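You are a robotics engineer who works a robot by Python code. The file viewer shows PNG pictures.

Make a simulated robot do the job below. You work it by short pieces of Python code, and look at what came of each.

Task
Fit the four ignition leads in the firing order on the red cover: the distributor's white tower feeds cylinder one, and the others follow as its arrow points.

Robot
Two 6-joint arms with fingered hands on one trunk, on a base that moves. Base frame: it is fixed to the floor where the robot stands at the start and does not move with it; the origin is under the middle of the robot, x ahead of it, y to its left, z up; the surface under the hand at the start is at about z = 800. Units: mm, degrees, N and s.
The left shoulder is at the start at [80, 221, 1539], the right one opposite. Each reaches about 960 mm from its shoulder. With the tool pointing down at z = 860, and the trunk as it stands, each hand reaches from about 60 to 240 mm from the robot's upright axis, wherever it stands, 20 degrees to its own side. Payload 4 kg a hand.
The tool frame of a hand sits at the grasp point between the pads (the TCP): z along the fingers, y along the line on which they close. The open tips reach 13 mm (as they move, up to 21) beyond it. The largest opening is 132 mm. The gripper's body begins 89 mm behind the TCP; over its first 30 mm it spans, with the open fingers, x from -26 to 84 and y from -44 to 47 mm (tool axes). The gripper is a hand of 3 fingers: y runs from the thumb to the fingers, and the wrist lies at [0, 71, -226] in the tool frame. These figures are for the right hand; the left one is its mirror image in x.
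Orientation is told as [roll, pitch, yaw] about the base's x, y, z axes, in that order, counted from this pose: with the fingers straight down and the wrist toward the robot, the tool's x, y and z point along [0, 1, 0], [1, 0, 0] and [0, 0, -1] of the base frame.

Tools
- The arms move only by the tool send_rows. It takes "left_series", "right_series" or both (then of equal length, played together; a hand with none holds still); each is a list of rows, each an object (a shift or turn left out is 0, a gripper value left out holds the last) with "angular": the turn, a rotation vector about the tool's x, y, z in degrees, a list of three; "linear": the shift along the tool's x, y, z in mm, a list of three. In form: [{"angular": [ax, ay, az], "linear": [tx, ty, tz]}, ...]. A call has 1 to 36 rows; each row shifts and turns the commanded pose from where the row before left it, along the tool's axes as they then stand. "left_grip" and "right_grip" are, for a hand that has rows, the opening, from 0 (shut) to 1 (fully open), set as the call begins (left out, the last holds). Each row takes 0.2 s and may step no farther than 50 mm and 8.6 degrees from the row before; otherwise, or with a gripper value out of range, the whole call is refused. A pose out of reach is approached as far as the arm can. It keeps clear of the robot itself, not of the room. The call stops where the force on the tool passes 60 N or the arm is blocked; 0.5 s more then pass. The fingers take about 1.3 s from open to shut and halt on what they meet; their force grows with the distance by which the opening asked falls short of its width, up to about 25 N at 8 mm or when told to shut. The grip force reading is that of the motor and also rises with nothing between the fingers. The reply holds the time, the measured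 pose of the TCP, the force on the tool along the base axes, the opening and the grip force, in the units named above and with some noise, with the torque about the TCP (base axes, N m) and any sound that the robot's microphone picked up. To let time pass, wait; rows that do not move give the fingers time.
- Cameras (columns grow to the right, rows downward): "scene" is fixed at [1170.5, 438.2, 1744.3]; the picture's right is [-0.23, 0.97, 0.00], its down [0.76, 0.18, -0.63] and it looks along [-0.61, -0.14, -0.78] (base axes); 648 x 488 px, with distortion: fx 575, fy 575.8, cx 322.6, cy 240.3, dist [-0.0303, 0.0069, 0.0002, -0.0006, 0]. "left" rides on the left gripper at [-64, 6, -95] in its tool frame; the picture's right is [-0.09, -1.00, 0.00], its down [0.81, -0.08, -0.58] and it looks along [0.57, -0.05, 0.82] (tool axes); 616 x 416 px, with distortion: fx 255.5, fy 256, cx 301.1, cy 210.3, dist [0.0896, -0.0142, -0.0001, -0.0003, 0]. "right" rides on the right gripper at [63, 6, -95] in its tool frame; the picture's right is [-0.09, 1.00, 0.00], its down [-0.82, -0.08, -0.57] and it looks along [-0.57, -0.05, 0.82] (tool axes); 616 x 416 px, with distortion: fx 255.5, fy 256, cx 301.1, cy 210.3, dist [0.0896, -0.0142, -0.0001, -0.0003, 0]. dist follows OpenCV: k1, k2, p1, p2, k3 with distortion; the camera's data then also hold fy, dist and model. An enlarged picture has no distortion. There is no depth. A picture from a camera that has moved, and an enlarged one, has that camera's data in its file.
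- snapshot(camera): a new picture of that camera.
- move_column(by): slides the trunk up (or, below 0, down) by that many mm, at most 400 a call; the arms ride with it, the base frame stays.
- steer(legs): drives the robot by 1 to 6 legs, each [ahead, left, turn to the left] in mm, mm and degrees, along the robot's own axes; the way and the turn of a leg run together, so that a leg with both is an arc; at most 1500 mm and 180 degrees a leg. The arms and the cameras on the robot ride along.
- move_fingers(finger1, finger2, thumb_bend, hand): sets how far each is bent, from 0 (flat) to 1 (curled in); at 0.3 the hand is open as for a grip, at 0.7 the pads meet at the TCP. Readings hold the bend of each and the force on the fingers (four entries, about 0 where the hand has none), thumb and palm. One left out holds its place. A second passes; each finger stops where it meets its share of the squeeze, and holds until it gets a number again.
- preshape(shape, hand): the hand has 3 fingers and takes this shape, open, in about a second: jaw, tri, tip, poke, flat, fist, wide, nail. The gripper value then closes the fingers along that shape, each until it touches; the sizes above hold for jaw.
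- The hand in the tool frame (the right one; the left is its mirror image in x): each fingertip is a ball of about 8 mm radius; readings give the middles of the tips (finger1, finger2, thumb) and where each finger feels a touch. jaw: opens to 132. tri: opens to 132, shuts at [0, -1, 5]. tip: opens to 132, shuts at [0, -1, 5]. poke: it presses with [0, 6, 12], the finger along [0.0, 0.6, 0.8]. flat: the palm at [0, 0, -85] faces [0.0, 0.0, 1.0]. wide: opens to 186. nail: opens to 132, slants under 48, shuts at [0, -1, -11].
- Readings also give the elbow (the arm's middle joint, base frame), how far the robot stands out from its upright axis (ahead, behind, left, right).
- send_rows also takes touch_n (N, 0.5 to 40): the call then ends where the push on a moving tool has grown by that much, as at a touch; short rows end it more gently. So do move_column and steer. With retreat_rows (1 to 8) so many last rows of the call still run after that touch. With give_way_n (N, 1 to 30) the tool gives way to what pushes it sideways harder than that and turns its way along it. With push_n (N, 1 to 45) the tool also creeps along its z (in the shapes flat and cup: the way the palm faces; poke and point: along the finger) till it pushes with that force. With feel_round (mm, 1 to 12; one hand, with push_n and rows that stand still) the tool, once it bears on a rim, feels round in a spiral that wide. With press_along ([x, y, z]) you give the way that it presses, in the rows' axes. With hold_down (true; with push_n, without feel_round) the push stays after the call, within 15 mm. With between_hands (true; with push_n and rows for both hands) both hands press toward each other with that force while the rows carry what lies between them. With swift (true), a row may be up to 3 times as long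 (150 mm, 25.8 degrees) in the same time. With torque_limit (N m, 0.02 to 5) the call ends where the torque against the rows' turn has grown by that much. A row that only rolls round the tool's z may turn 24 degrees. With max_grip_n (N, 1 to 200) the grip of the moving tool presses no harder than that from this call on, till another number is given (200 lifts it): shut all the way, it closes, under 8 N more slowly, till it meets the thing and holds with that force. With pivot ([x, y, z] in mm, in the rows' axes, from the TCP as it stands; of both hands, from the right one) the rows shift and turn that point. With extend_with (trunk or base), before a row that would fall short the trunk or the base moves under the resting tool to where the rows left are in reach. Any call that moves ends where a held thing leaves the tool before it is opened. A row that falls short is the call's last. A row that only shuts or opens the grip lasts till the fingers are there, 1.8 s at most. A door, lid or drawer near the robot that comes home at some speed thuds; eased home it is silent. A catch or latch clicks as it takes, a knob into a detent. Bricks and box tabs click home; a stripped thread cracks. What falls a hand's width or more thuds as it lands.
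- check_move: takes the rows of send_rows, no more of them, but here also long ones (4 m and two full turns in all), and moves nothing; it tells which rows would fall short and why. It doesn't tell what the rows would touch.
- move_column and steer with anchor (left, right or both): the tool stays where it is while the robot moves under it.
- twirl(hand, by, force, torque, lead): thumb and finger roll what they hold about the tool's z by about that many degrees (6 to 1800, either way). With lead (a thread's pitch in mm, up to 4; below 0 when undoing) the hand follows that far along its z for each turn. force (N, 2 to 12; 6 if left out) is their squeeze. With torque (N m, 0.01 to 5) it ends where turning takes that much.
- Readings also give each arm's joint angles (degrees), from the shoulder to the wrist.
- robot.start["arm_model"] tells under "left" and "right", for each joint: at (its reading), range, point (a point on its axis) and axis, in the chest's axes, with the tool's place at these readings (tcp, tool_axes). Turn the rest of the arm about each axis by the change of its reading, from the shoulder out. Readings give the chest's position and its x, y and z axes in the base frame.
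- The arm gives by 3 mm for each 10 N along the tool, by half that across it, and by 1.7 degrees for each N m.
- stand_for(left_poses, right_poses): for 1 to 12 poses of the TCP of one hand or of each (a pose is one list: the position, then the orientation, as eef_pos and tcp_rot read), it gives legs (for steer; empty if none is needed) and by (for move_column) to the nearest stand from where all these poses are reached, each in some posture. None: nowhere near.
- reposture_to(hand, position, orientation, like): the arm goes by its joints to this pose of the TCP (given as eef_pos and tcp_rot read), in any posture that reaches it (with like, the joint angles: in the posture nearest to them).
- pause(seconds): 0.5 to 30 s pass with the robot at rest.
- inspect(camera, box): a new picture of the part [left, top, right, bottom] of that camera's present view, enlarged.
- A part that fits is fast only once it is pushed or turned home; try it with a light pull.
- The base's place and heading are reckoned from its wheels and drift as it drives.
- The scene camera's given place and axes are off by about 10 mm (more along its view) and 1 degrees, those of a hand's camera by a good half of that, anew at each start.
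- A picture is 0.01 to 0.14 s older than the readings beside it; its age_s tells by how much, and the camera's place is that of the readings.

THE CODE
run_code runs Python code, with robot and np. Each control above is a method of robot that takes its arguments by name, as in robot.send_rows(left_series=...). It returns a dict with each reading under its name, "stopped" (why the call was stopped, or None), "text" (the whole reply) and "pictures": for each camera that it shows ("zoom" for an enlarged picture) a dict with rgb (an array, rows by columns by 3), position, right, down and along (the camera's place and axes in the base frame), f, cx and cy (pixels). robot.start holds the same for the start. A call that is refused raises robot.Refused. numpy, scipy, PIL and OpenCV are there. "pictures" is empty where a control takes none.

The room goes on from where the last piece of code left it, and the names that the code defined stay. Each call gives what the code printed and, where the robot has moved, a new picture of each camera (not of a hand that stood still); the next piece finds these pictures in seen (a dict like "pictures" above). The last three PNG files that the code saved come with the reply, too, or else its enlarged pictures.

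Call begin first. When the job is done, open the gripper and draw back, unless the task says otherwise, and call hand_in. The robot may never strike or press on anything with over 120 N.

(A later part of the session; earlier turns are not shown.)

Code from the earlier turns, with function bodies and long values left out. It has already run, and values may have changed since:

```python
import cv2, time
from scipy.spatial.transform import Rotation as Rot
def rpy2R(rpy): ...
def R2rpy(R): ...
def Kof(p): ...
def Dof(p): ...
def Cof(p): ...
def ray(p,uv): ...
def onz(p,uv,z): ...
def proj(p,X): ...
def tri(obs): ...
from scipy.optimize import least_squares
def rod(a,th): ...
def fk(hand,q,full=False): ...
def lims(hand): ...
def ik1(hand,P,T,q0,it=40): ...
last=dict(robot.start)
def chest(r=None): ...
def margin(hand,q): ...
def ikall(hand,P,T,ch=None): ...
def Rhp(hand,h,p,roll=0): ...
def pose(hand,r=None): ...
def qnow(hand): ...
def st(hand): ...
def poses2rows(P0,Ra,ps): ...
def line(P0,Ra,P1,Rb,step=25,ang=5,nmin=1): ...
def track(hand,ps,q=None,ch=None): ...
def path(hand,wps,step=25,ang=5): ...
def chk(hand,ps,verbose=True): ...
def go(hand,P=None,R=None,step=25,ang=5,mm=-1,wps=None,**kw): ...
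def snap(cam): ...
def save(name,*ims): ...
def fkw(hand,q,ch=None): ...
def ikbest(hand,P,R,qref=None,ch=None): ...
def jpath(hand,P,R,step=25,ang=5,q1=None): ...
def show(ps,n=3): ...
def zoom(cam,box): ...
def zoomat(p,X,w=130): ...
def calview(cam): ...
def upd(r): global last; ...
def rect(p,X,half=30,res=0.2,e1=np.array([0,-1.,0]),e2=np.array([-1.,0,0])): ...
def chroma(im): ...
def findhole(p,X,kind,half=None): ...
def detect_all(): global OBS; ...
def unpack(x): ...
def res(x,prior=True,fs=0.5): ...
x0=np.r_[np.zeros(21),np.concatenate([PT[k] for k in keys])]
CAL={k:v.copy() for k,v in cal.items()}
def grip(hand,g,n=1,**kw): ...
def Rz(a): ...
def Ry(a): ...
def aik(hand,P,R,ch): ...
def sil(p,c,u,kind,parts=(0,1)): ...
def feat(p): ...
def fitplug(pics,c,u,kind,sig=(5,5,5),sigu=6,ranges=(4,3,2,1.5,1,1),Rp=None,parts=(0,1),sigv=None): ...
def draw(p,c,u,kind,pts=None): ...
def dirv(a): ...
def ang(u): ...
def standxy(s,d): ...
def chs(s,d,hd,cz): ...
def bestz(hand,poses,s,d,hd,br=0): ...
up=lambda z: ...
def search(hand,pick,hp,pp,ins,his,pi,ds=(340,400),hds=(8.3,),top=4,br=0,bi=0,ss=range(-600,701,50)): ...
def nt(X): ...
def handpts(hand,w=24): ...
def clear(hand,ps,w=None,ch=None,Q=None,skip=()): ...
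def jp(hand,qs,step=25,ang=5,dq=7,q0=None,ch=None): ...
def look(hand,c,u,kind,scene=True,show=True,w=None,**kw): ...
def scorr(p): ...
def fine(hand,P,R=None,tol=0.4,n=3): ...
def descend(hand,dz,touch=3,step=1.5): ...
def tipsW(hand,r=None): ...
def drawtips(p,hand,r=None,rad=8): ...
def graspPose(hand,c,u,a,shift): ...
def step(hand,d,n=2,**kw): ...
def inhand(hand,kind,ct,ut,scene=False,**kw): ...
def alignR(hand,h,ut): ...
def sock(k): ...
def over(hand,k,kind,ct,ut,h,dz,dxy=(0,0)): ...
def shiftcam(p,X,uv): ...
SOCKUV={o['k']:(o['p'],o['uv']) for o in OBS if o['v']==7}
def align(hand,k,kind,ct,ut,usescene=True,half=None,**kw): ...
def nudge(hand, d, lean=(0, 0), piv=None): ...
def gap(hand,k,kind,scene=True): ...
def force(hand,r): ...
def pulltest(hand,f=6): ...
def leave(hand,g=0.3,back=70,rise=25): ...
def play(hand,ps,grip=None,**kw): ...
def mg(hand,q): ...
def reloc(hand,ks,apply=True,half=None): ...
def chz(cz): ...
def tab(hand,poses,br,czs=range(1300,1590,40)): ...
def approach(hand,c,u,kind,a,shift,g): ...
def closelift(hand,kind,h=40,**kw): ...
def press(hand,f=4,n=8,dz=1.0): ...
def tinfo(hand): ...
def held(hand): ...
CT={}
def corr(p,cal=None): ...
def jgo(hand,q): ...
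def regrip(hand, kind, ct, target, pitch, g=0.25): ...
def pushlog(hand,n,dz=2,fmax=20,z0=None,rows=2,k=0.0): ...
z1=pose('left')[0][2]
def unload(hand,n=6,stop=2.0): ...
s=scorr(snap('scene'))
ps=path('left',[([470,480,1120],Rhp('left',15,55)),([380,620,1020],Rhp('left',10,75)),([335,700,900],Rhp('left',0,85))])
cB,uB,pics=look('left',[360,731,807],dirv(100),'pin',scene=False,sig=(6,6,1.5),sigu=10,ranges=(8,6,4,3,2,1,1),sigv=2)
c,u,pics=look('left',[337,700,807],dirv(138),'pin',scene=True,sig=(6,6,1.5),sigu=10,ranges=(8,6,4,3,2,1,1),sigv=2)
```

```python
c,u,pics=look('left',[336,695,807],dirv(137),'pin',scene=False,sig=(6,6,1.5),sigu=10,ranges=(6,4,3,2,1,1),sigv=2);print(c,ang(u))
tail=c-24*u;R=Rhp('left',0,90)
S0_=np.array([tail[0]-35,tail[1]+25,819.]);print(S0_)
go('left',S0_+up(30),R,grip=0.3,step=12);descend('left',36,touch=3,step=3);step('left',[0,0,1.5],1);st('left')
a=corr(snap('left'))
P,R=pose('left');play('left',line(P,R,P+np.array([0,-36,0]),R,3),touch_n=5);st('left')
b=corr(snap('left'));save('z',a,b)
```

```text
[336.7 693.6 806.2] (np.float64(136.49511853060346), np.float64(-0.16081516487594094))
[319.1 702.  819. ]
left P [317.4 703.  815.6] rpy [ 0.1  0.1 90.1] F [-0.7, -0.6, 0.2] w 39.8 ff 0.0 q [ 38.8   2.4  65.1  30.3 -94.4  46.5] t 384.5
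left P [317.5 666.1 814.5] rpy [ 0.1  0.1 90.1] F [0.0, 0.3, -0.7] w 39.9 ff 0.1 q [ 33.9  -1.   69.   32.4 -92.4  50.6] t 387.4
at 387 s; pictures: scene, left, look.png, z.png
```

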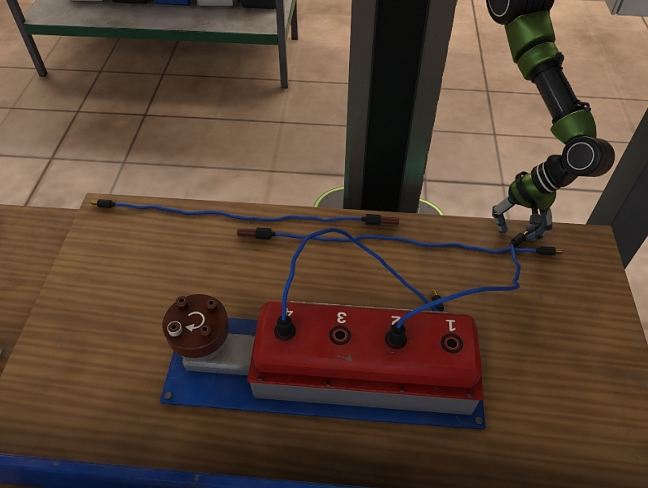

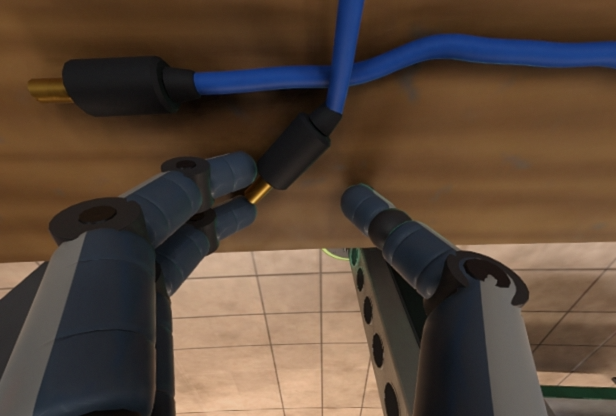

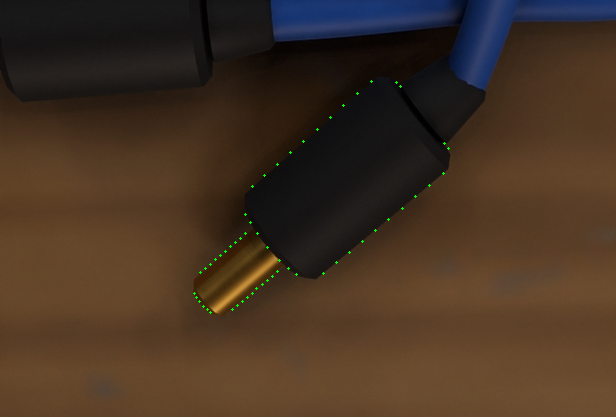

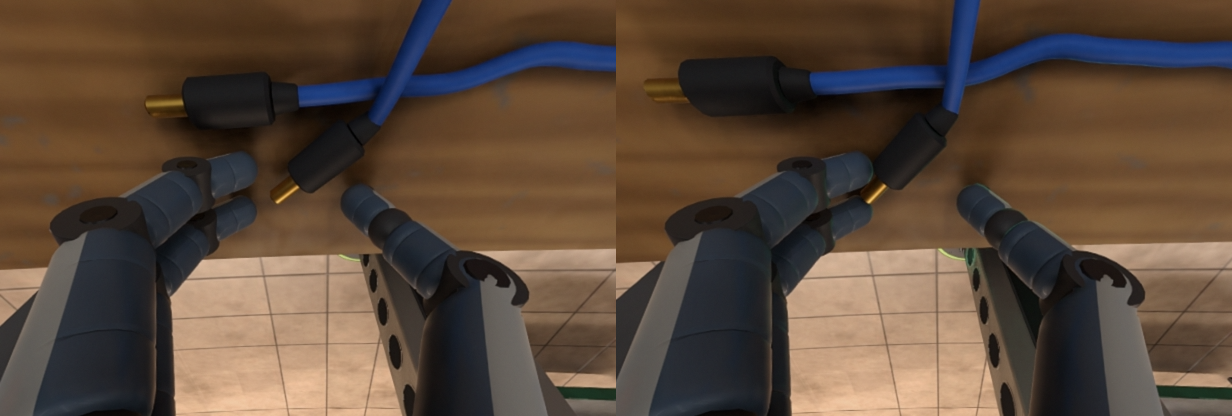

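```python
c,u,pics=look('left',[337,670,807],dirv(143),'pin',scene=False,sig=(8,8,1.5),sigu=10,ranges=(6,4,3,2,1,1),sigv=2);print(c,ang(u))
P,R=pose('left')
go('left',wps=[(P+np.array([0,6,0]),R),(np.array([c[0]-3,c[1]+1,P[2]]),R)],step=3,touch_n=5);st('left')
a=corr(snap('left'))
grip('left',0.1,1,max_grip_n=4);grip('left',0.1,4);tinfo('left')
b=corr(snap('left'));save('z',a,b)
```

```text
[336.9 671.6 806. ] (np.float64(141.5101979322491), np.float64(-0.7458066568496314))
left P [332.5 672.2 813.5] rpy [ 0.1  0.1 90.1] F [-0.7, 0.6, 0.3] w 39.9 ff 0.2 q [ 33.4   1.6  66.   32.6 -91.8  50.8] t 390.0
 w 16.7 tips [[-11.9, 14.4, 5.1], [12.2, 16.9, 4.9], [0.4, -16.1, 4.2]] touch [None, [7.7, 11.5, 5.2], [-1.9, -10.9, 7.3]] ff [0.1 1.7 2.2] F [-1.0, -1.1, 0.2]
at 392 s; pictures: scene, left, look.png, z.png
```

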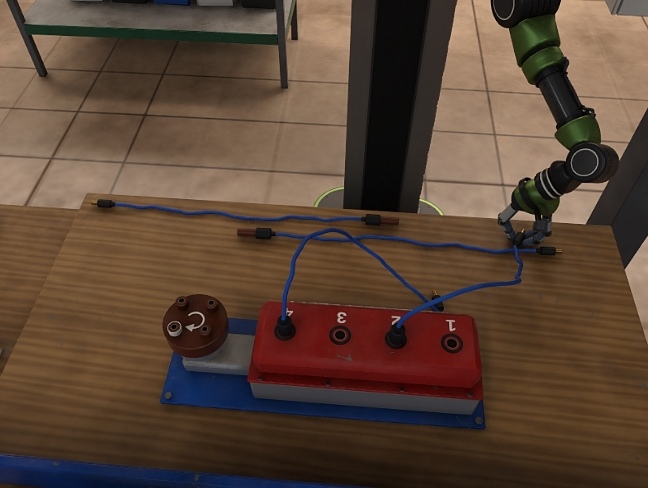

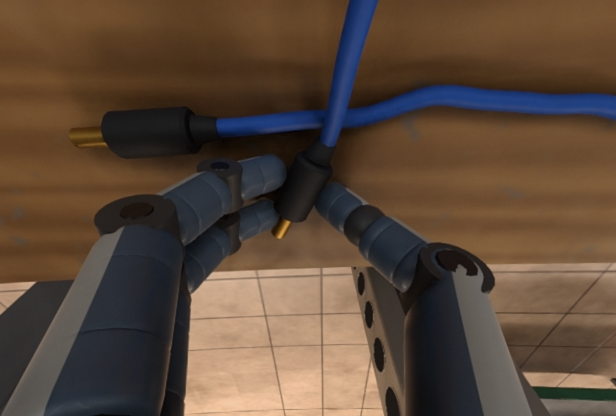

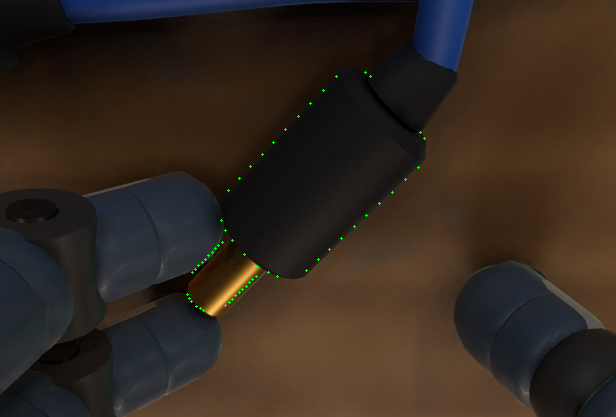

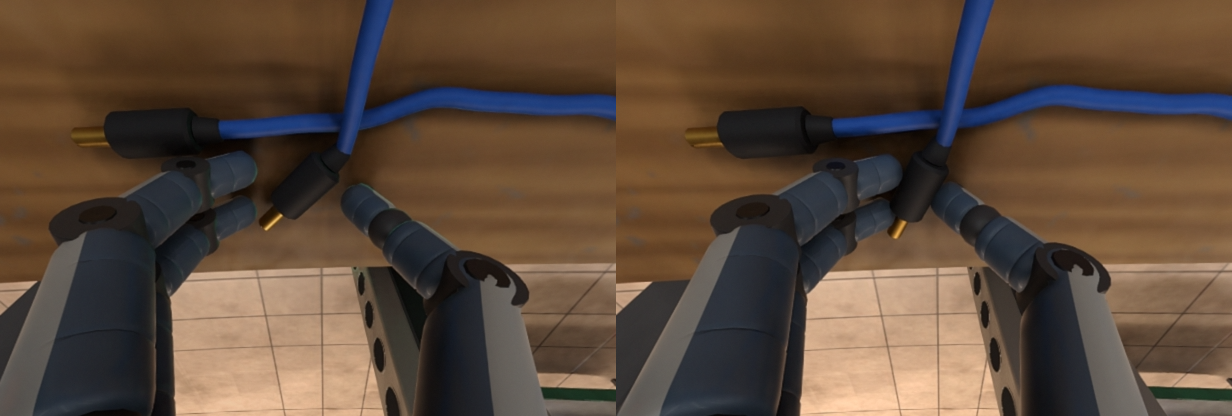

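```python
P,R=pose('left');go('left',P+np.array([-4,-6,0.5]),Rhp('left',16,90),step=3,ang=3)
grip('left',0.24,2);upd(robot.pause(seconds=0.5))
P,R=pose('left')
c,u,pics=look('left',[P[0]+2,P[1],807],dirv(178),'pin',scene=False,sig=(6,6,1.5),sigu=12,ranges=(6,4,3,2,1,1),sigv=2);print(c,ang(u));print(R.T@(c-P),R.T@u*57.3)
```

```text
[333.9 666.8 805.8] (np.float64(177.73213874244448), np.float64(0.09550681742385789))
[-4.  -0.1  8.7] [54.5 17.7  0.4]
at 396 s; pictures: scene, left, look.png
```

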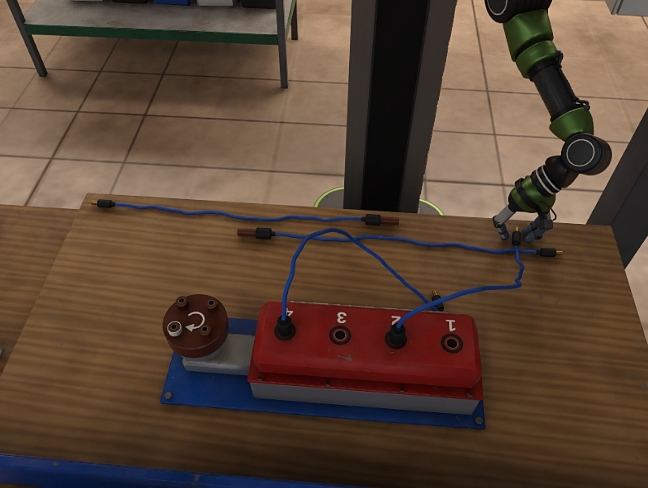

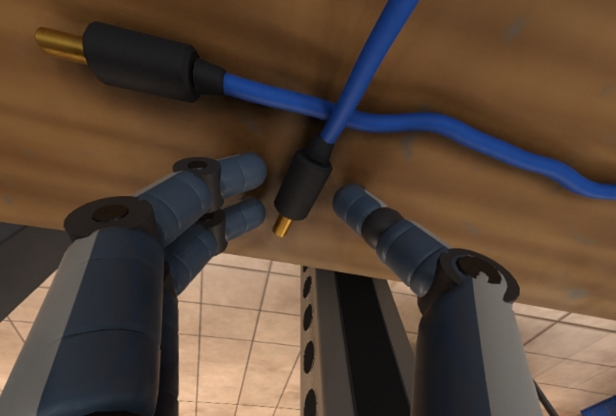

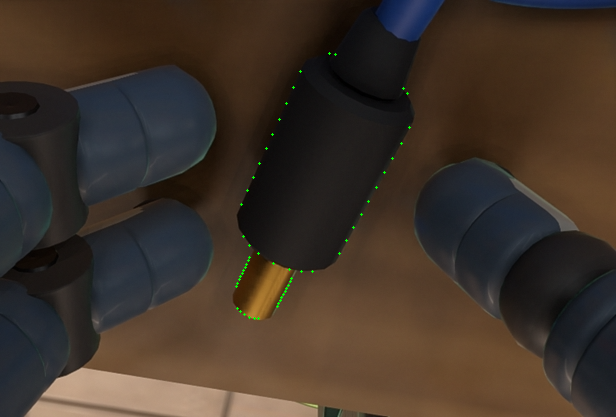

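```python
def lineup(hand,c,u,kind,a,tx,ty=0.3):
    sg=1 if hand=='left' else -1
    P,R=pose(hand);R2=Rhp(hand,ang(u)[0]+180,90+a);zt=(P[2]-c[2])
    T=c-R2@np.array([sg*tx,ty,zt]);T[2]=P[2];go(hand,T,R2,step=3,ang=3)
UX={'left':np.array([1,0,0.]),'right':np.array([-1,0,0.])}
lineup('left',c,u,'pin',0,1.5)
ct,ut,pics=inhand('left','pin',np.array([1.5,0,8]),UX['left'],sig=(4,4,2),sigu=5,sigv=1.5)
press('left',5)
ct,ut,pics=inhand('left','pin',ct,ut,sig=(4,4,2),sigu=5,sigv=1.5)
```

```text
inhand [1.9 0.8 8.8] tilt z,y [-0.3 -0.3]
press [-1.1  0.3  6.1] [334.9, 667.0, 814.4] [0.1, 0.8, 0.1, 0.0, 6.1, 0.1]
inhand [2.3 0.4 8.8] tilt z,y [-0.7 -0.3]
at 401 s; pictures: scene, left, look.png
```

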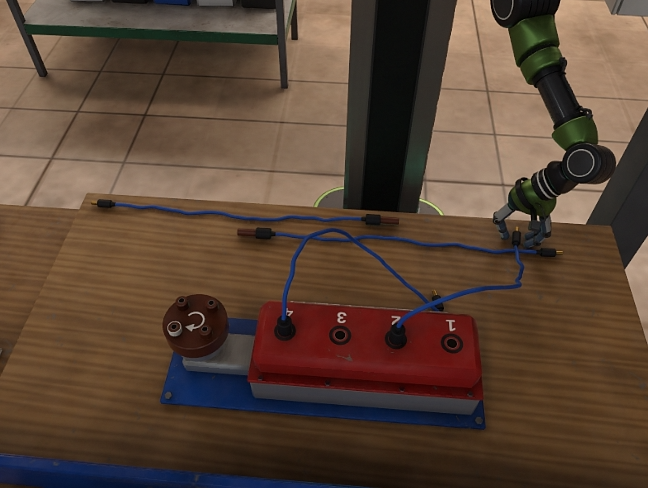

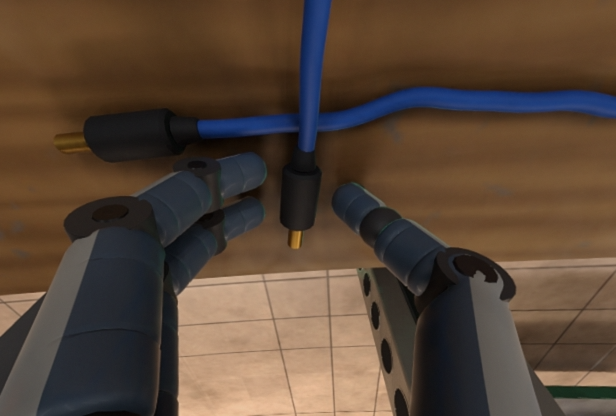

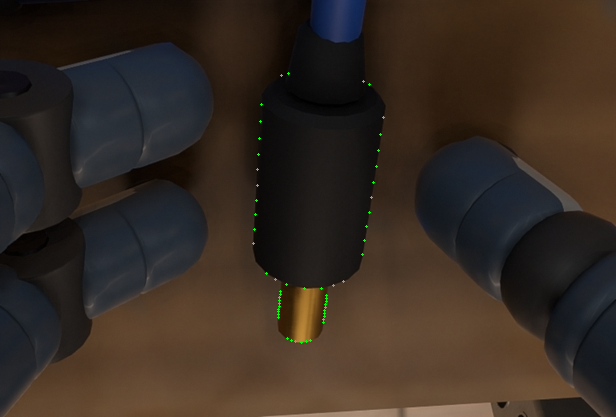

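```python
grip('left',0.0,1,max_grip_n=8);grip('left',0.0,3);tinfo('left')
ct,ut,pics=inhand('left','pin',ct,ut,sig=(3,3,2),sigu=5,sigv=2)
step('left',[0,0,4],1);step('left',[0,0,5],3);tinfo('left')
ct,ut,pics=inhand('left','pin',ct,ut,sig=(3,3,2),sigu=5,sigv=2)
upd(robot.pause(seconds=6));tinfo('left')
ct,ut,pics=inhand('left','pin',ct,ut,sig=(3,3,2),sigu=5,sigv=2)
```

```text
w 12.8 tips [[-12.0, 13.4, 5.3], [12.0, 12.8, 5.2], [0.0, -15.7, 4.1]] touch [[-11.9, 7.7, 5.2], [11.8, 8.1, 7.5], [1.2, -12.5, 8.2]] ff [ 3.7  4.6 12.2] F [-0.7, -1.6, 5.7]
inhand [ 3.1 -0.6  9. ] tilt z,y [-1.3 -2.7]
 w 12.9 tips [[-12.0, 13.4, 5.3], [12.0, 12.8, 5.2], [0.0, -15.7, 4.1]] touch [[-11.7, 7.5, 5.0], [11.8, 7.1, 4.4], [-0.6, -8.6, 3.7]] ff [4.  4.1 8.2] F [-0.5, 0.7, -0.5]
inhand [ 3.5 -0.3  9.5] tilt z,y [-1.4 -2.6]
 w 12.6 tips [[-12.0, 13.4, 5.3], [12.1, 12.8, 5.9], [0.0, -15.7, 4.1]] touch [[-12.2, 7.7, 4.9], [10.8, 6.1, 5.0], [-0.3, -10.5, 4.3]] ff [3.5 4.4 7.8] F [0.7, 0.2, -0.1]
inhand [ 3.5 -0.8  9.5] tilt z,y [-2.6 -2.9]
at 411 s; pictures: scene, left, look.png
```

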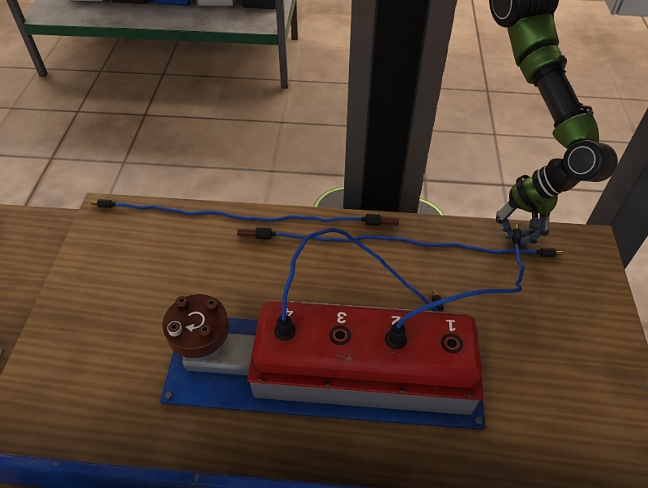

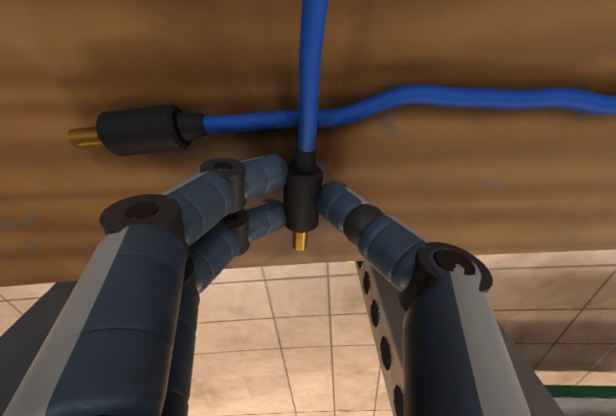

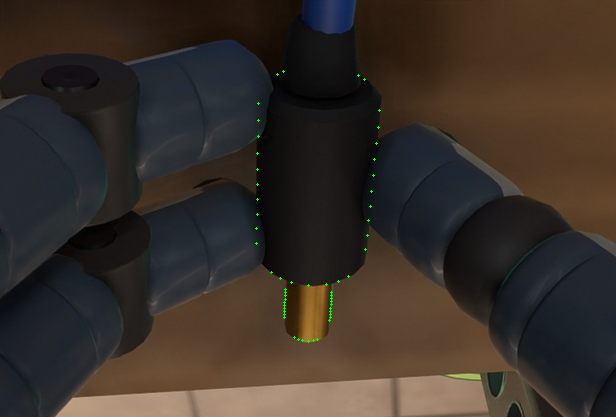

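```python
def corr(p,cal=None,mix=None):
    mix=MIX if mix is None else mix
    c=(cal or CAL)[p['cam']];C=Cof(p);q=dict(p);pos=np.array(p['position']);q.pop('_f',None)
    if p['cam'] in CT:
        P,R=pose(p['cam'],p['r']);pos=mix*(P+R@CT[p['cam']][0])+(1-mix)*pos;C2=R@CT[p['cam']][1]
        C=C@Rot.from_rotvec(mix*Rot.from_matrix(C.T@C2).as_rotvec()).as_matrix()
    q['position']=pos+C@c[:3];C2=C@Rot.from_rotvec(np.radians(c[3:6])).as_matrix()
    q['right'],q['down'],q['along']=C2.T
    q['f']=p['f']*(1+c[6]/100);q['fy']=p.get('fy',p['f'])*(1+c[6]/100);q['raw']=p
    return q
def res2(x):
    cal,pt=unpack(x);e=res(x,False)/0.7
    pr=np.r_[(cal['left']-np.array([0.5,0.9,-3.4,0,0,0,0]))/np.array([.5,.5,.4,.6,.6,.6,.01]),(cal['right']-np.array([-1,0.5,12.5,0,0,0,0]))/np.array([1,1,1,.6,.6,.6,.01]),cal['scene']/np.array([8,8,14,1,1,1,.01])]
    return np.r_[e,pr]
sol={}
for MIX in(0,0.5,1):
    s=least_squares(res2,x0);sol[MIX]=s.x;cal,pt=unpack(s.x);print(MIX,'rms',np.sqrt((res(s.x,False)**2).mean()).round(2))
    with np.printoptions(precision=2):print(cal);print(pt)
```

```text
0 rms 0.72
{'left': array([ 0.18,  0.89, -2.68,  0.04,  0.1 , -0.23,  0.  ]), 'right': array([-0.78,  0.5 , 12.06,  0.14,  0.06,  0.01,  0.  ]), 'scene': array([ -0.61,   1.34, -13.56,  -0.1 ,  -0.15,  -0.01,  -0.  ])}
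{'c1': array([698.68, 537.9 , 935.56]), 'c2': array([712.04, 449.05, 935.83]), 'c3': array([724.78, 360.38, 936.27]), 'c4': array([737.78, 271.76, 936.23]), 't1': array([774.2 ,  95.24, 940.83]), 't2': array([723.86,  88.1 , 940.99]), 't3': array([716.61, 138.24, 941.2 ]), 't4': array([766.77, 145.68, 940.92])}
0.5 rms 0.37
{'left': array([ 0.43,  1.18, -2.77,  0.17,  0.21, -0.14,  0.  ]), 'right': array([-0.74,  1.49, 13.11,  0.43,  0.11,  0.  ,  0.  ]), 'scene': array([ -0.04,   1.01, -15.49,  -0.11,  -0.19,   0.09,  -0.  ])}
{'c1': array([699.38, 537.95, 935.96]), 'c2': array([712.43, 449.19, 935.88]), 'c3': array([725.1 , 360.31, 936.22]), 'c4': array([737.97, 271.4 , 936.24]), 't1': array([774.  ,  94.5 , 941.11]), 't2': array([723.66,  87.24, 941.13]), 't3': array([716.45, 137.52, 941.07]), 't4': array([766.76, 144.87, 941.02])}
1 rms 0.56
{'left': array([ 0.67,  1.46, -2.86,  0.29,  0.32, -0.06,  0.  ]), 'right': array([-0.68,  2.44, 14.16,  0.71,  0.16, -0.01,  0.  ]), 'scene': array([  0.56,   0.67, -17.39,  -0.12,  -0.22,   0.19,  -0.  ])}
{'c1': array([700.06, 538.  , 936.35]), 'c2': array([712.8 , 449.34, 935.92]), 'c3': array([725.41, 360.24, 936.16]), 'c4': array([738.16, 271.05, 936.23]), 't1': array([773.8 ,  93.76, 941.37]), 't2': array([723.46,  86.38, 941.25]), 't3': array([716.3 , 136.8 , 940.93]), 't4': array([766.75, 144.07, 941.1 ])}
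at 411 s; pictures: none, as the robot has not moved
```

```python
MIX=0.5;cal,pt=unpack(sol[0.5]);CAL={k:v.copy() for k,v in cal.items()};PT={k:v.copy() for k,v in pt.items()}
def inhand(hand,kind,ct,ut,scene=False,**kw):
    global MIX
    MIX=0.5 if scene else 1
    try:
        P,R=pose(hand);c,u,pics=look(hand,P+R@ct,R@ut,kind,scene=scene,**kw)
    finally: MIX=0.5
    ct,ut=R.T@(c-P),R.T@u;print('inhand',ct,'tilt z,y',np.degrees(np.arcsin(ut[[2,1]])).round(1));return ct,ut,pics
def held(hand):
    if last[hand+'_grip_width']<7: raise Exception('lost it')
ct,ut,pics=inhand('left','pin',ct-np.array([1,0,2]),ut,sig=(3,3,2),sigu=5,sigv=3)
P,R=pose('left')
ps=path('left',[(P+up(40),R),([370,660,920],Rhp('left',0,80))],step=8,ang=3);chk('left',ps);play('left',ps);tinfo('left');held('left')
ct,ut,pics=inhand('left','pin',ct,ut,sig=(3,3,2),sigu=5,sigv=3)
ps=path('left',[([450,640,1080],Rhp('left',5,45)),([540,620,1230],Rhp('left',5,0))],step=15,ang=4);chk('left',ps);print(track('left',ps)[::4].round());print(clear('left',ps))
```

```text
inhand [ 1.9 -1.4  8.4] tilt z,y [-3.1 -2.8]
margin min 15 end 15 maxdq 2 qend [  32.   -5.   91.   39. -100.   57.]
 w 12.7 tips [[-12.0, 13.4, 5.3], [12.1, 12.8, 5.9], [0.0, -15.7, 4.1]] touch [[-12.3, 7.3, 4.9], [10.4, 4.9, 5.2], [-0.3, -10.0, 4.2]] ff [3.8 4.2 7.8] F [-0.2, -0.3, -0.8]
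inhand [ 2.  -1.2  8.4] tilt z,y [-3.6 -3.2]
margin min 16 end 34 maxdq 4 qend [ 24. -13. 113.  84. -59.  12.]
[[ 32.  -6.  93.  40. -99.  57.]
 [ 32.  -9. 104.  46. -95.  55.]
 [ 32. -12. 111.  51. -90.  53.]
 [ 30. -14. 116.  57. -82.  48.]
 [ 29. -16. 117.  65. -73.  37.]
 [ 27. -15. 116.  75. -65.  24.]]
{'table': (124, 0, 4), 'cover': (223, 8, 8), 'dist': (515, 15, 10), 'wall': (399, 20, 4), 'stand': (873, 23, 10), 'post': (322, 4, 18)}
at 414 s; pictures: scene, left, look.png
```

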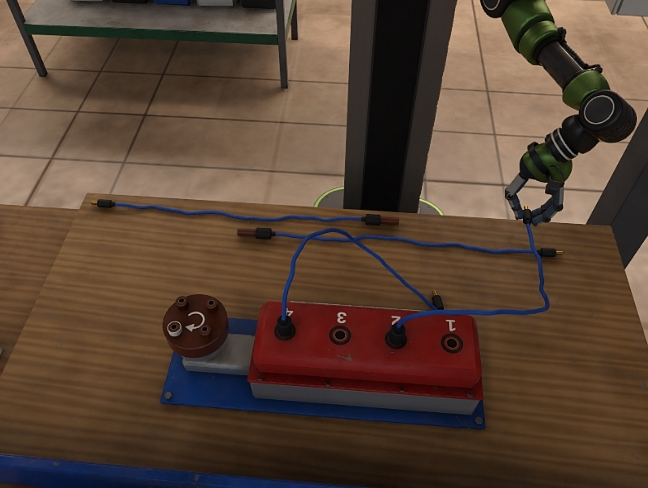

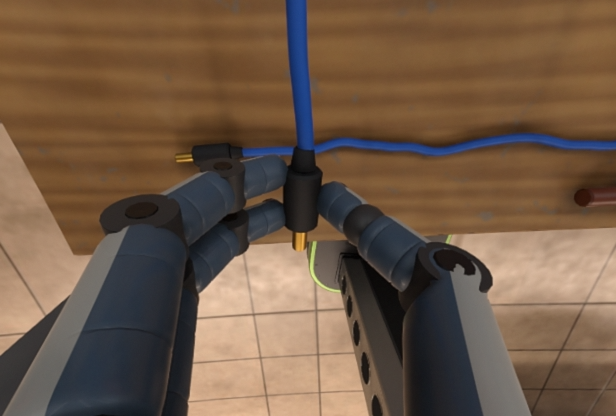

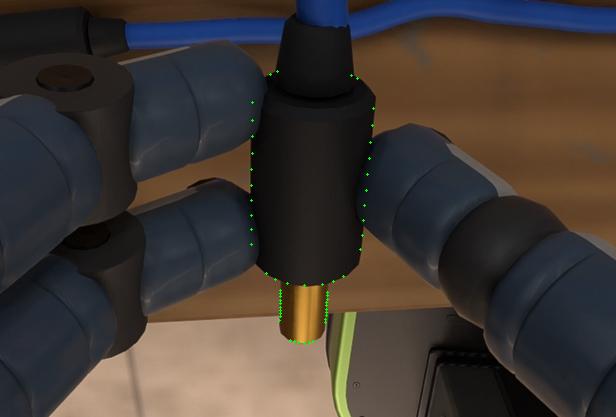

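```python
play('left',ps);tinfo('left');held('left')
ct,ut,pics=inhand('left','pin',ct,ut,sig=(3,3,2),sigu=5,sigv=5)
upd(robot.steer(legs=[[35,-200,0]]));print(last['robot x, y, heading']);st('left');held('left')
```

```text
w 12.8 tips [[-12.0, 13.4, 5.3], [12.0, 13.5, 4.6], [0.0, -15.7, 4.1]] touch [[-12.5, 7.7, 5.1], [10.2, 7.2, 5.1], [-0.2, -9.8, 4.5]] ff [3.5 4.2 7.7] F [-0.1, 0.3, -0.4]
inhand [ 1.9 -1.2  8.5] tilt z,y [-4.7 -1.8]
[-7.6, 135.1, -0.3]
left P [ 573.4  418.8 1230.1] rpy [-90.    0.   95.3] F [0.2, 0.2, -0.2] w 12.8 ff 8.4 q [ 24.  -13.4 113.6  84.  -59.2  11.9] t 421.8
at 422 s; pictures: scene, right, left, look.png
```

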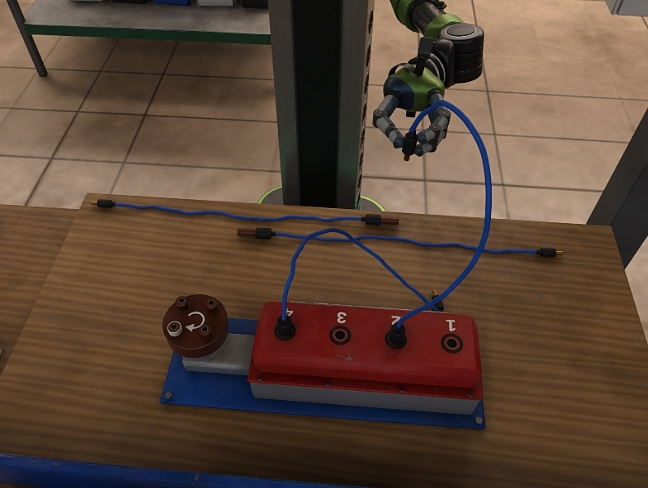

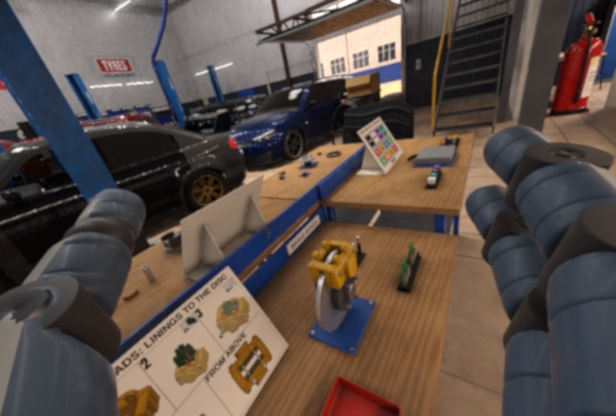

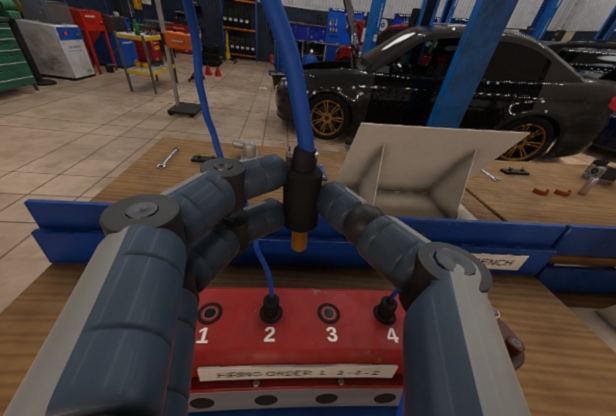

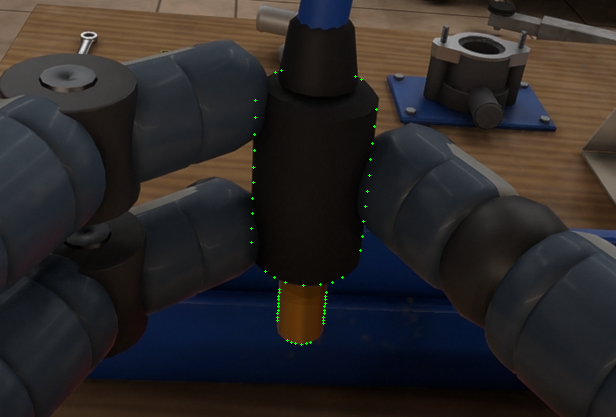

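```python
upd(robot.move_column(by=-120,anchor='left'));st('left')
ps=path('left',[([650,300,1240],Rhp('left',2,0)),([800,220,1200],Rhp('left',0,0)),([840,150,1130],Rhp('left',5,0))],step=15,ang=4);chk('left',ps);print(track('left',ps)[::4].round());print(clear('left',ps))
```

```text
left P [ 573.   423.5 1230.2] rpy [-90.1   0.1  95.3] F [-1.0, 0.4, 0.1] w 12.8 ff 8.1 q [ 24.   -8.6 129.9  72.6 -63.5  35.4] t 424.1
margin min 18 end 61 maxdq 6 qend [-16.  29.  63.  84. -19.   7.]
[[ 21.  -7. 129.  71. -62.  36.]
 [ 12.  -4. 126.  65. -56.  40.]
 [  4.  -0. 123.  59. -51.  44.]
 [ -1.   6. 114.  57. -46.  43.]
 [ -4.  12. 103.  59. -42.  40.]
 [ -6.  20.  90.  62. -38.  34.]
 [-10.  24.  79.  67. -30.  26.]
 [-15.  28.  66.  78. -21.  13.]]
{'table': (269, 17, 16), 'cover': (147, 29, 15), 'dist': (142, 29, 14), 'wall': (166, 29, 4), 'stand': (350, 29, 10), 'post': (553, 0, 18)}
at 424 s; pictures: scene, right
```

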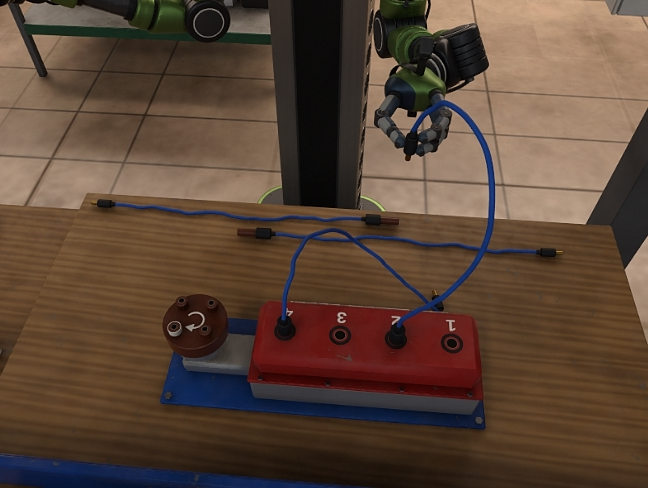

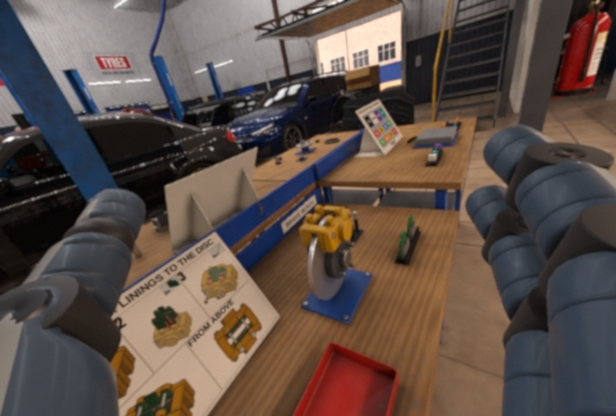

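```python
ps=path('left',[([650,300,1230],Rhp('left',2,0)),([790,200,1180],Rhp('left',0,0))],step=15,ang=4);play('left',ps);st('left');tinfo('left');held('left')
ct,ut,pics=inhand('left','pin',ct,ut,sig=(3,3,2),sigu=5,sigv=5)
```

```text
left P [ 790.4  200.2 1180.7] rpy [-89.8   0.1  89.9] F [-0.7, -0.3, -0.3] w 12.8 ff 8.0 q [ -9.3  19.   87.7  64.1 -34.5  30.7] t 429.8
 w 12.8 tips [[-12.0, 13.4, 5.3], [12.0, 13.5, 4.6], [0.0, -15.7, 4.1]] touch [[-12.4, 8.4, 5.2], [10.9, 6.4, 4.9], [0.3, -8.5, 4.3]] ff [4.7 2.9 7.5] F [-0.7, -0.3, -0.3]
inhand [ 2.2 -1.   9.2] tilt z,y [-1.6 -2.2]
at 430 s; pictures: scene, left, look.png
```

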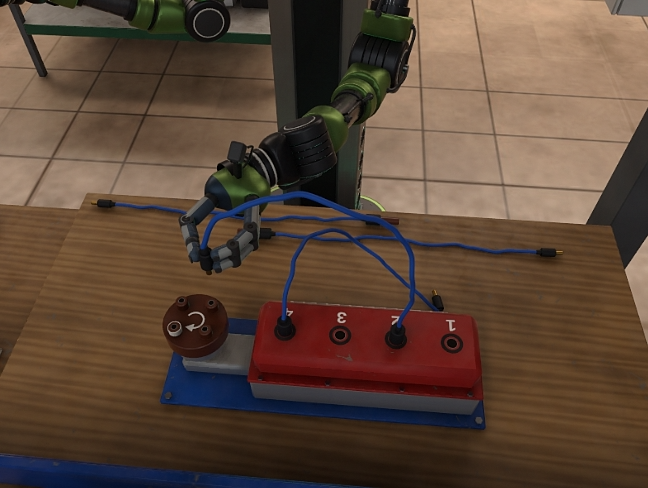

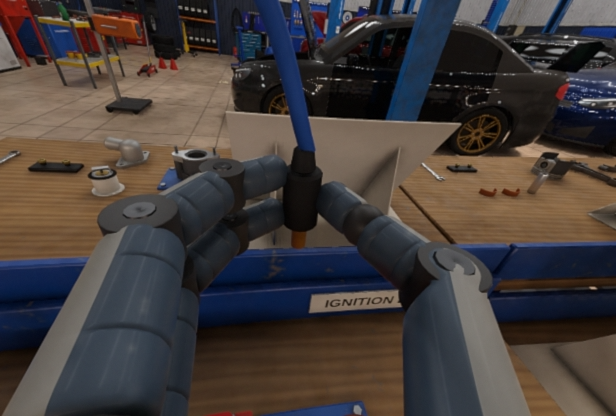

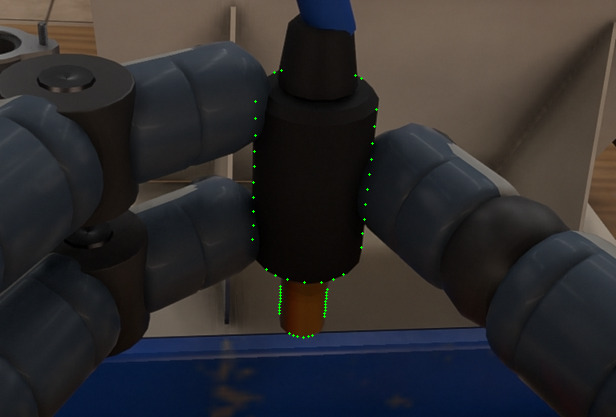

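```python
ct=ct-np.array([1,0,2.]);
P,R=over('left','t4','pin',ct,ut,-8,16);print(P)
ps=path('left',[([P[0]+10,P[1],1150],R)],step=15);chk('left',ps);play('left',ps)
upd(robot.move_column(by=-90));st('left')
ps=path('left',[(P+up(25),R)],step=10);chk('left',ps);print(clear('left',ps));play('left',ps);upd(robot.pause(seconds=0.5));held('left')
reloc('left',['t1','t2','t3','t4'])
```

```text
[757.7 148.1 989. ]
margin min 61 end 64 maxdq 3 qend [-12.  18.  83.  75. -37.  16.]
left P [ 766.4  147.  1059.1] rpy [-91.7  -2.5  82.2] F [-0.2, -0.3, 0.4] w 13.5 ff 7.3 q [-12.2  17.2  84.5  73.8 -37.3  16.9] t 433.3
margin min 65 end 69 maxdq 3 qend [-12.  16.  78.  84. -36.   5.]
{'table': (154, 4, 15), 'cover': (56, 4, 7), 'dist': (49, 4, 11), 'wall': (171, 3, 4), 'stand': (369, 0, 10), 'post': (619, 4, 16)}
t1 [ 2.9 -0.3  0. ] 0.97
t2 [-17.5   9.3   0. ] 0.54
t3 [ 2.7 -0.7  0. ] 0.83
t4 [ 2.7 -0.5  0. ] 0.97
shift at sockets [-0.7 -0.7  0. ]
at 435 s; pictures: scene, right, left, reloc.png
```

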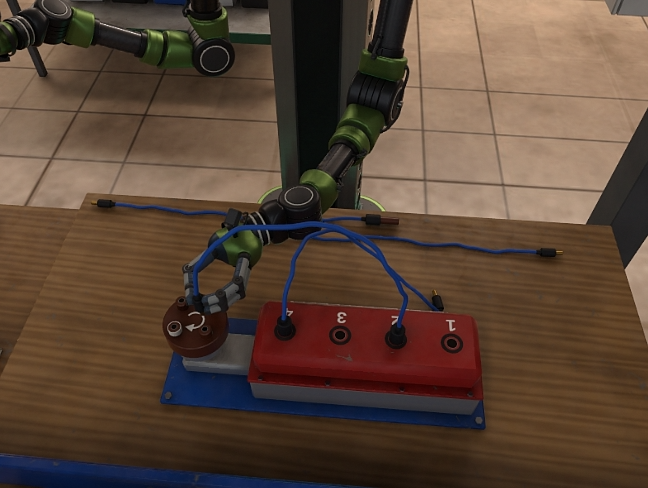

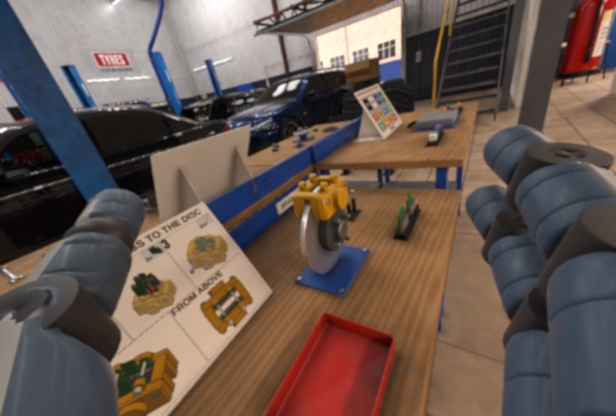

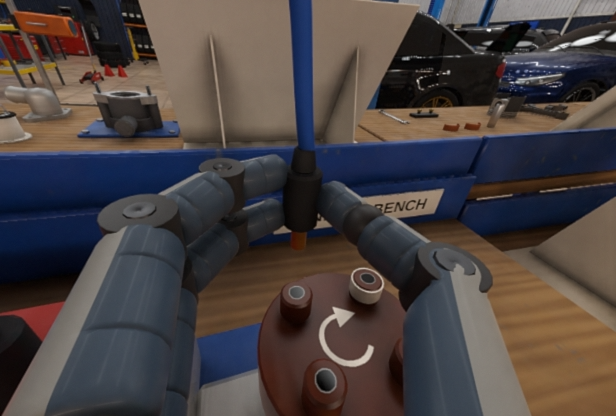

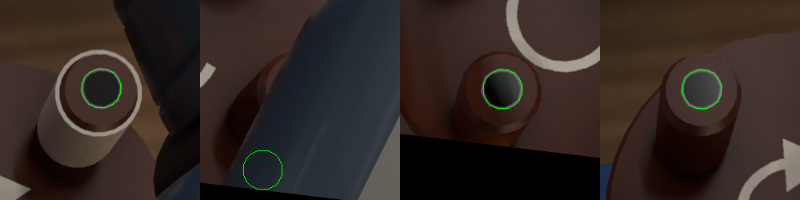

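```python
ct,ut,pics=inhand('left','pin',ct+np.array([1,0,2.]),ut,sig=(3,3,2),sigu=5,sigv=5);ct=ct-np.array([1,0,2.])
P,R=over('left','t4','pin',ct,ut,-8,14);go('left',P,R,step=8);upd(robot.pause(seconds=0.5));st('left')
off,u2=align('left','t4','pin',ct,ut)
```

```text
inhand [ 2.1 -1.1  8.7] tilt z,y [-2.6 -2.4]
left P [762.1 147.3 987.4] rpy [-92.1  -2.4  81.8] F [0.0, 0.0, 0.2] w 13.5 ff 8.3 q [-12.2  16.7  72.9  91.1 -36.1  -4.3] t 437.1
hole seen at [-0.3 -0.1  0. ] score 0.95 cam shift [0.2 0.1 0.1]
 hand only: tip [ 3.6 -1.1 13.8] lean [-0.2  0.4]
 both: tip [ 1.5 -0.3 13.2] lean [-7.6  2.9]
at 437 s; pictures: scene, left, look.png, align.png
```

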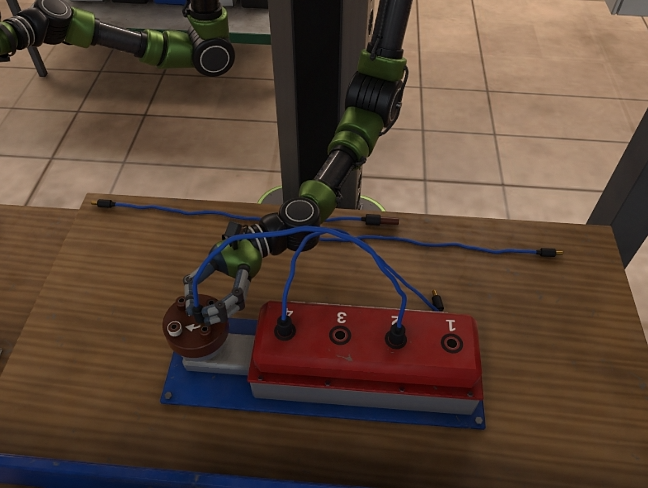

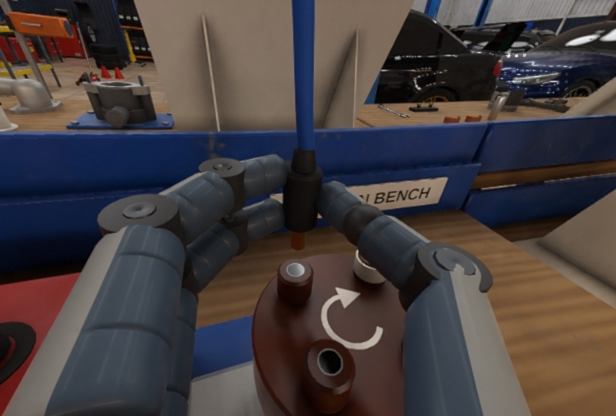

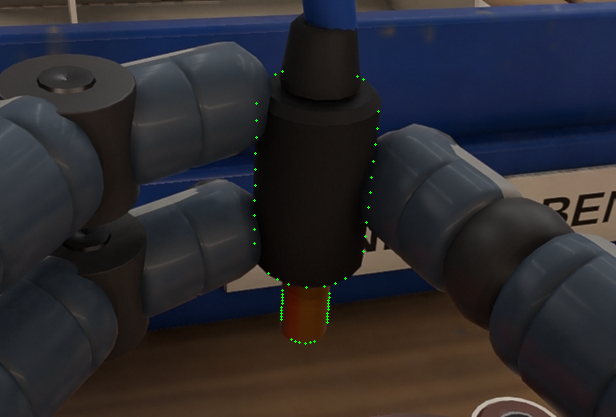

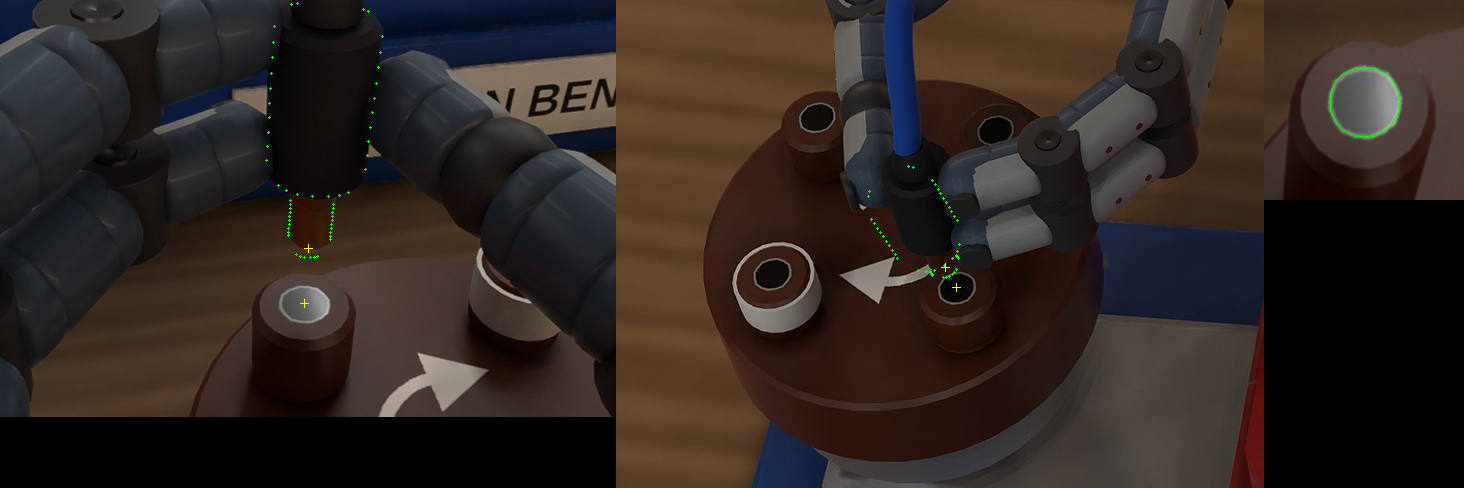

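```python
def pair(hand,k,h=20,w=90):
    X=sock(k);mid=X+up(h);p=corr(snap(hand));d=(mid-p['position'])@p['along']
    z=corr(zoomat(p,mid,np.clip(255*w*1.3/d,104,420)))
    Xh,sc,vis=findhole(z,X,k[0],28 if k[0]=='c' else 14)
    if sc>0.7: z,e=shiftcam(z,X,proj(z,Xh)[0])
    s=scorr(snap('scene'));zs=scorr(zoomat(s,mid,108));ps_,uv=SOCKUV[k];_,es=shiftcam(scorr(ps_),X,uv);zs['position']=zs['position']+es
    u,v=proj(zs,mid)[0];l,t=int(u-100),int(v-100);zs=dict(zs);zs['rgb']=cv2.resize(zs['rgb'][t:t+200,l:l+200],None,fx=3,fy=3,interpolation=cv2.INTER_CUBIC)
    zs['f']*=3;zs['fy']*=3;zs['cx']=(zs['cx']-l+0.5)*3-0.5;zs['cy']=(zs['cy']-t+0.5)*3-0.5
    print('hole score %.2f'%sc,Xh-X);return z,zs
def gam(im,g=0.55): return (255*(np.clip(im/200.,0,1))**g).astype(np.uint8)
za,zb=pair('left','t4',30)
save('z',gam(zb['rgb']),gam(za['rgb']))
```

```text
hole score 0.95 [-0.3 -0.1  0. ]
at 437 s; pictures: z.png
```

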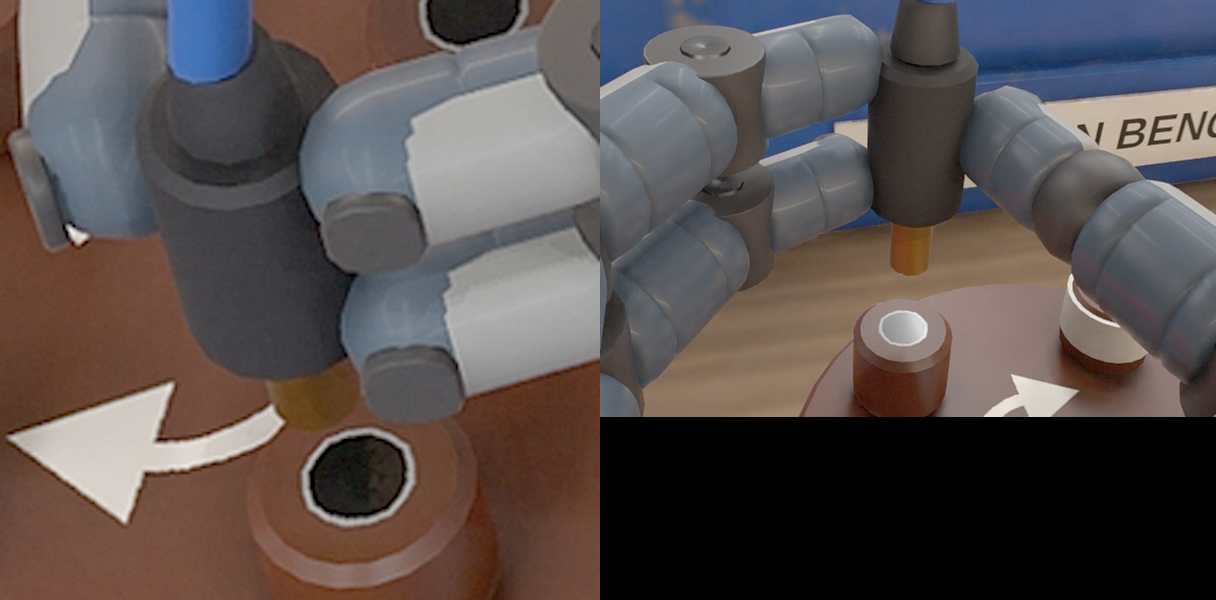

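```python
a,ea=tri([(zb,(238,112)),(za,(326,65))]);b,eb=tri([(zb,(316,398)),(za,(309,263))]);X=sock('t4')
print(a-X,ea,b-X,eb,np.linalg.norm(a-b));uu=(b-a)/np.linalg.norm(a-b);print(np.degrees(uu[:2]))
cc=(a+uu*15);P,R=pose('left');print('tool',R.T@(cc-P),R.T@uu*57.3)
c2_,u2_=fitplug([za,zb],cc,uu,'pin',sig=(2,2,2),sigu=3,ranges=(1.5,1,1));print(c2_+31*u2_-X,np.degrees(u2_[:2]))
g1=dict(zb);g1['rgb']=gam(zb['rgb']);g2=dict(za);g2['rgb']=gam(za['rgb'])
save('z',draw(g1,cc,uu,'pin',[X]),draw(g2,cc,uu,'pin',[X]))
```

```text
[-0.9 -0.9 60.2] [0.1 0.1] [ 1.6 -0.7 16.1] [0.1 0.1] 44.21688771445234
[3.2 0.3]
tool [ 1.3 -1.8  5.6] [57.3 -1.6  1. ]
[ 1.7 -0.5 15.5] [2.4 0.1]
at 437 s; pictures: z.png
```

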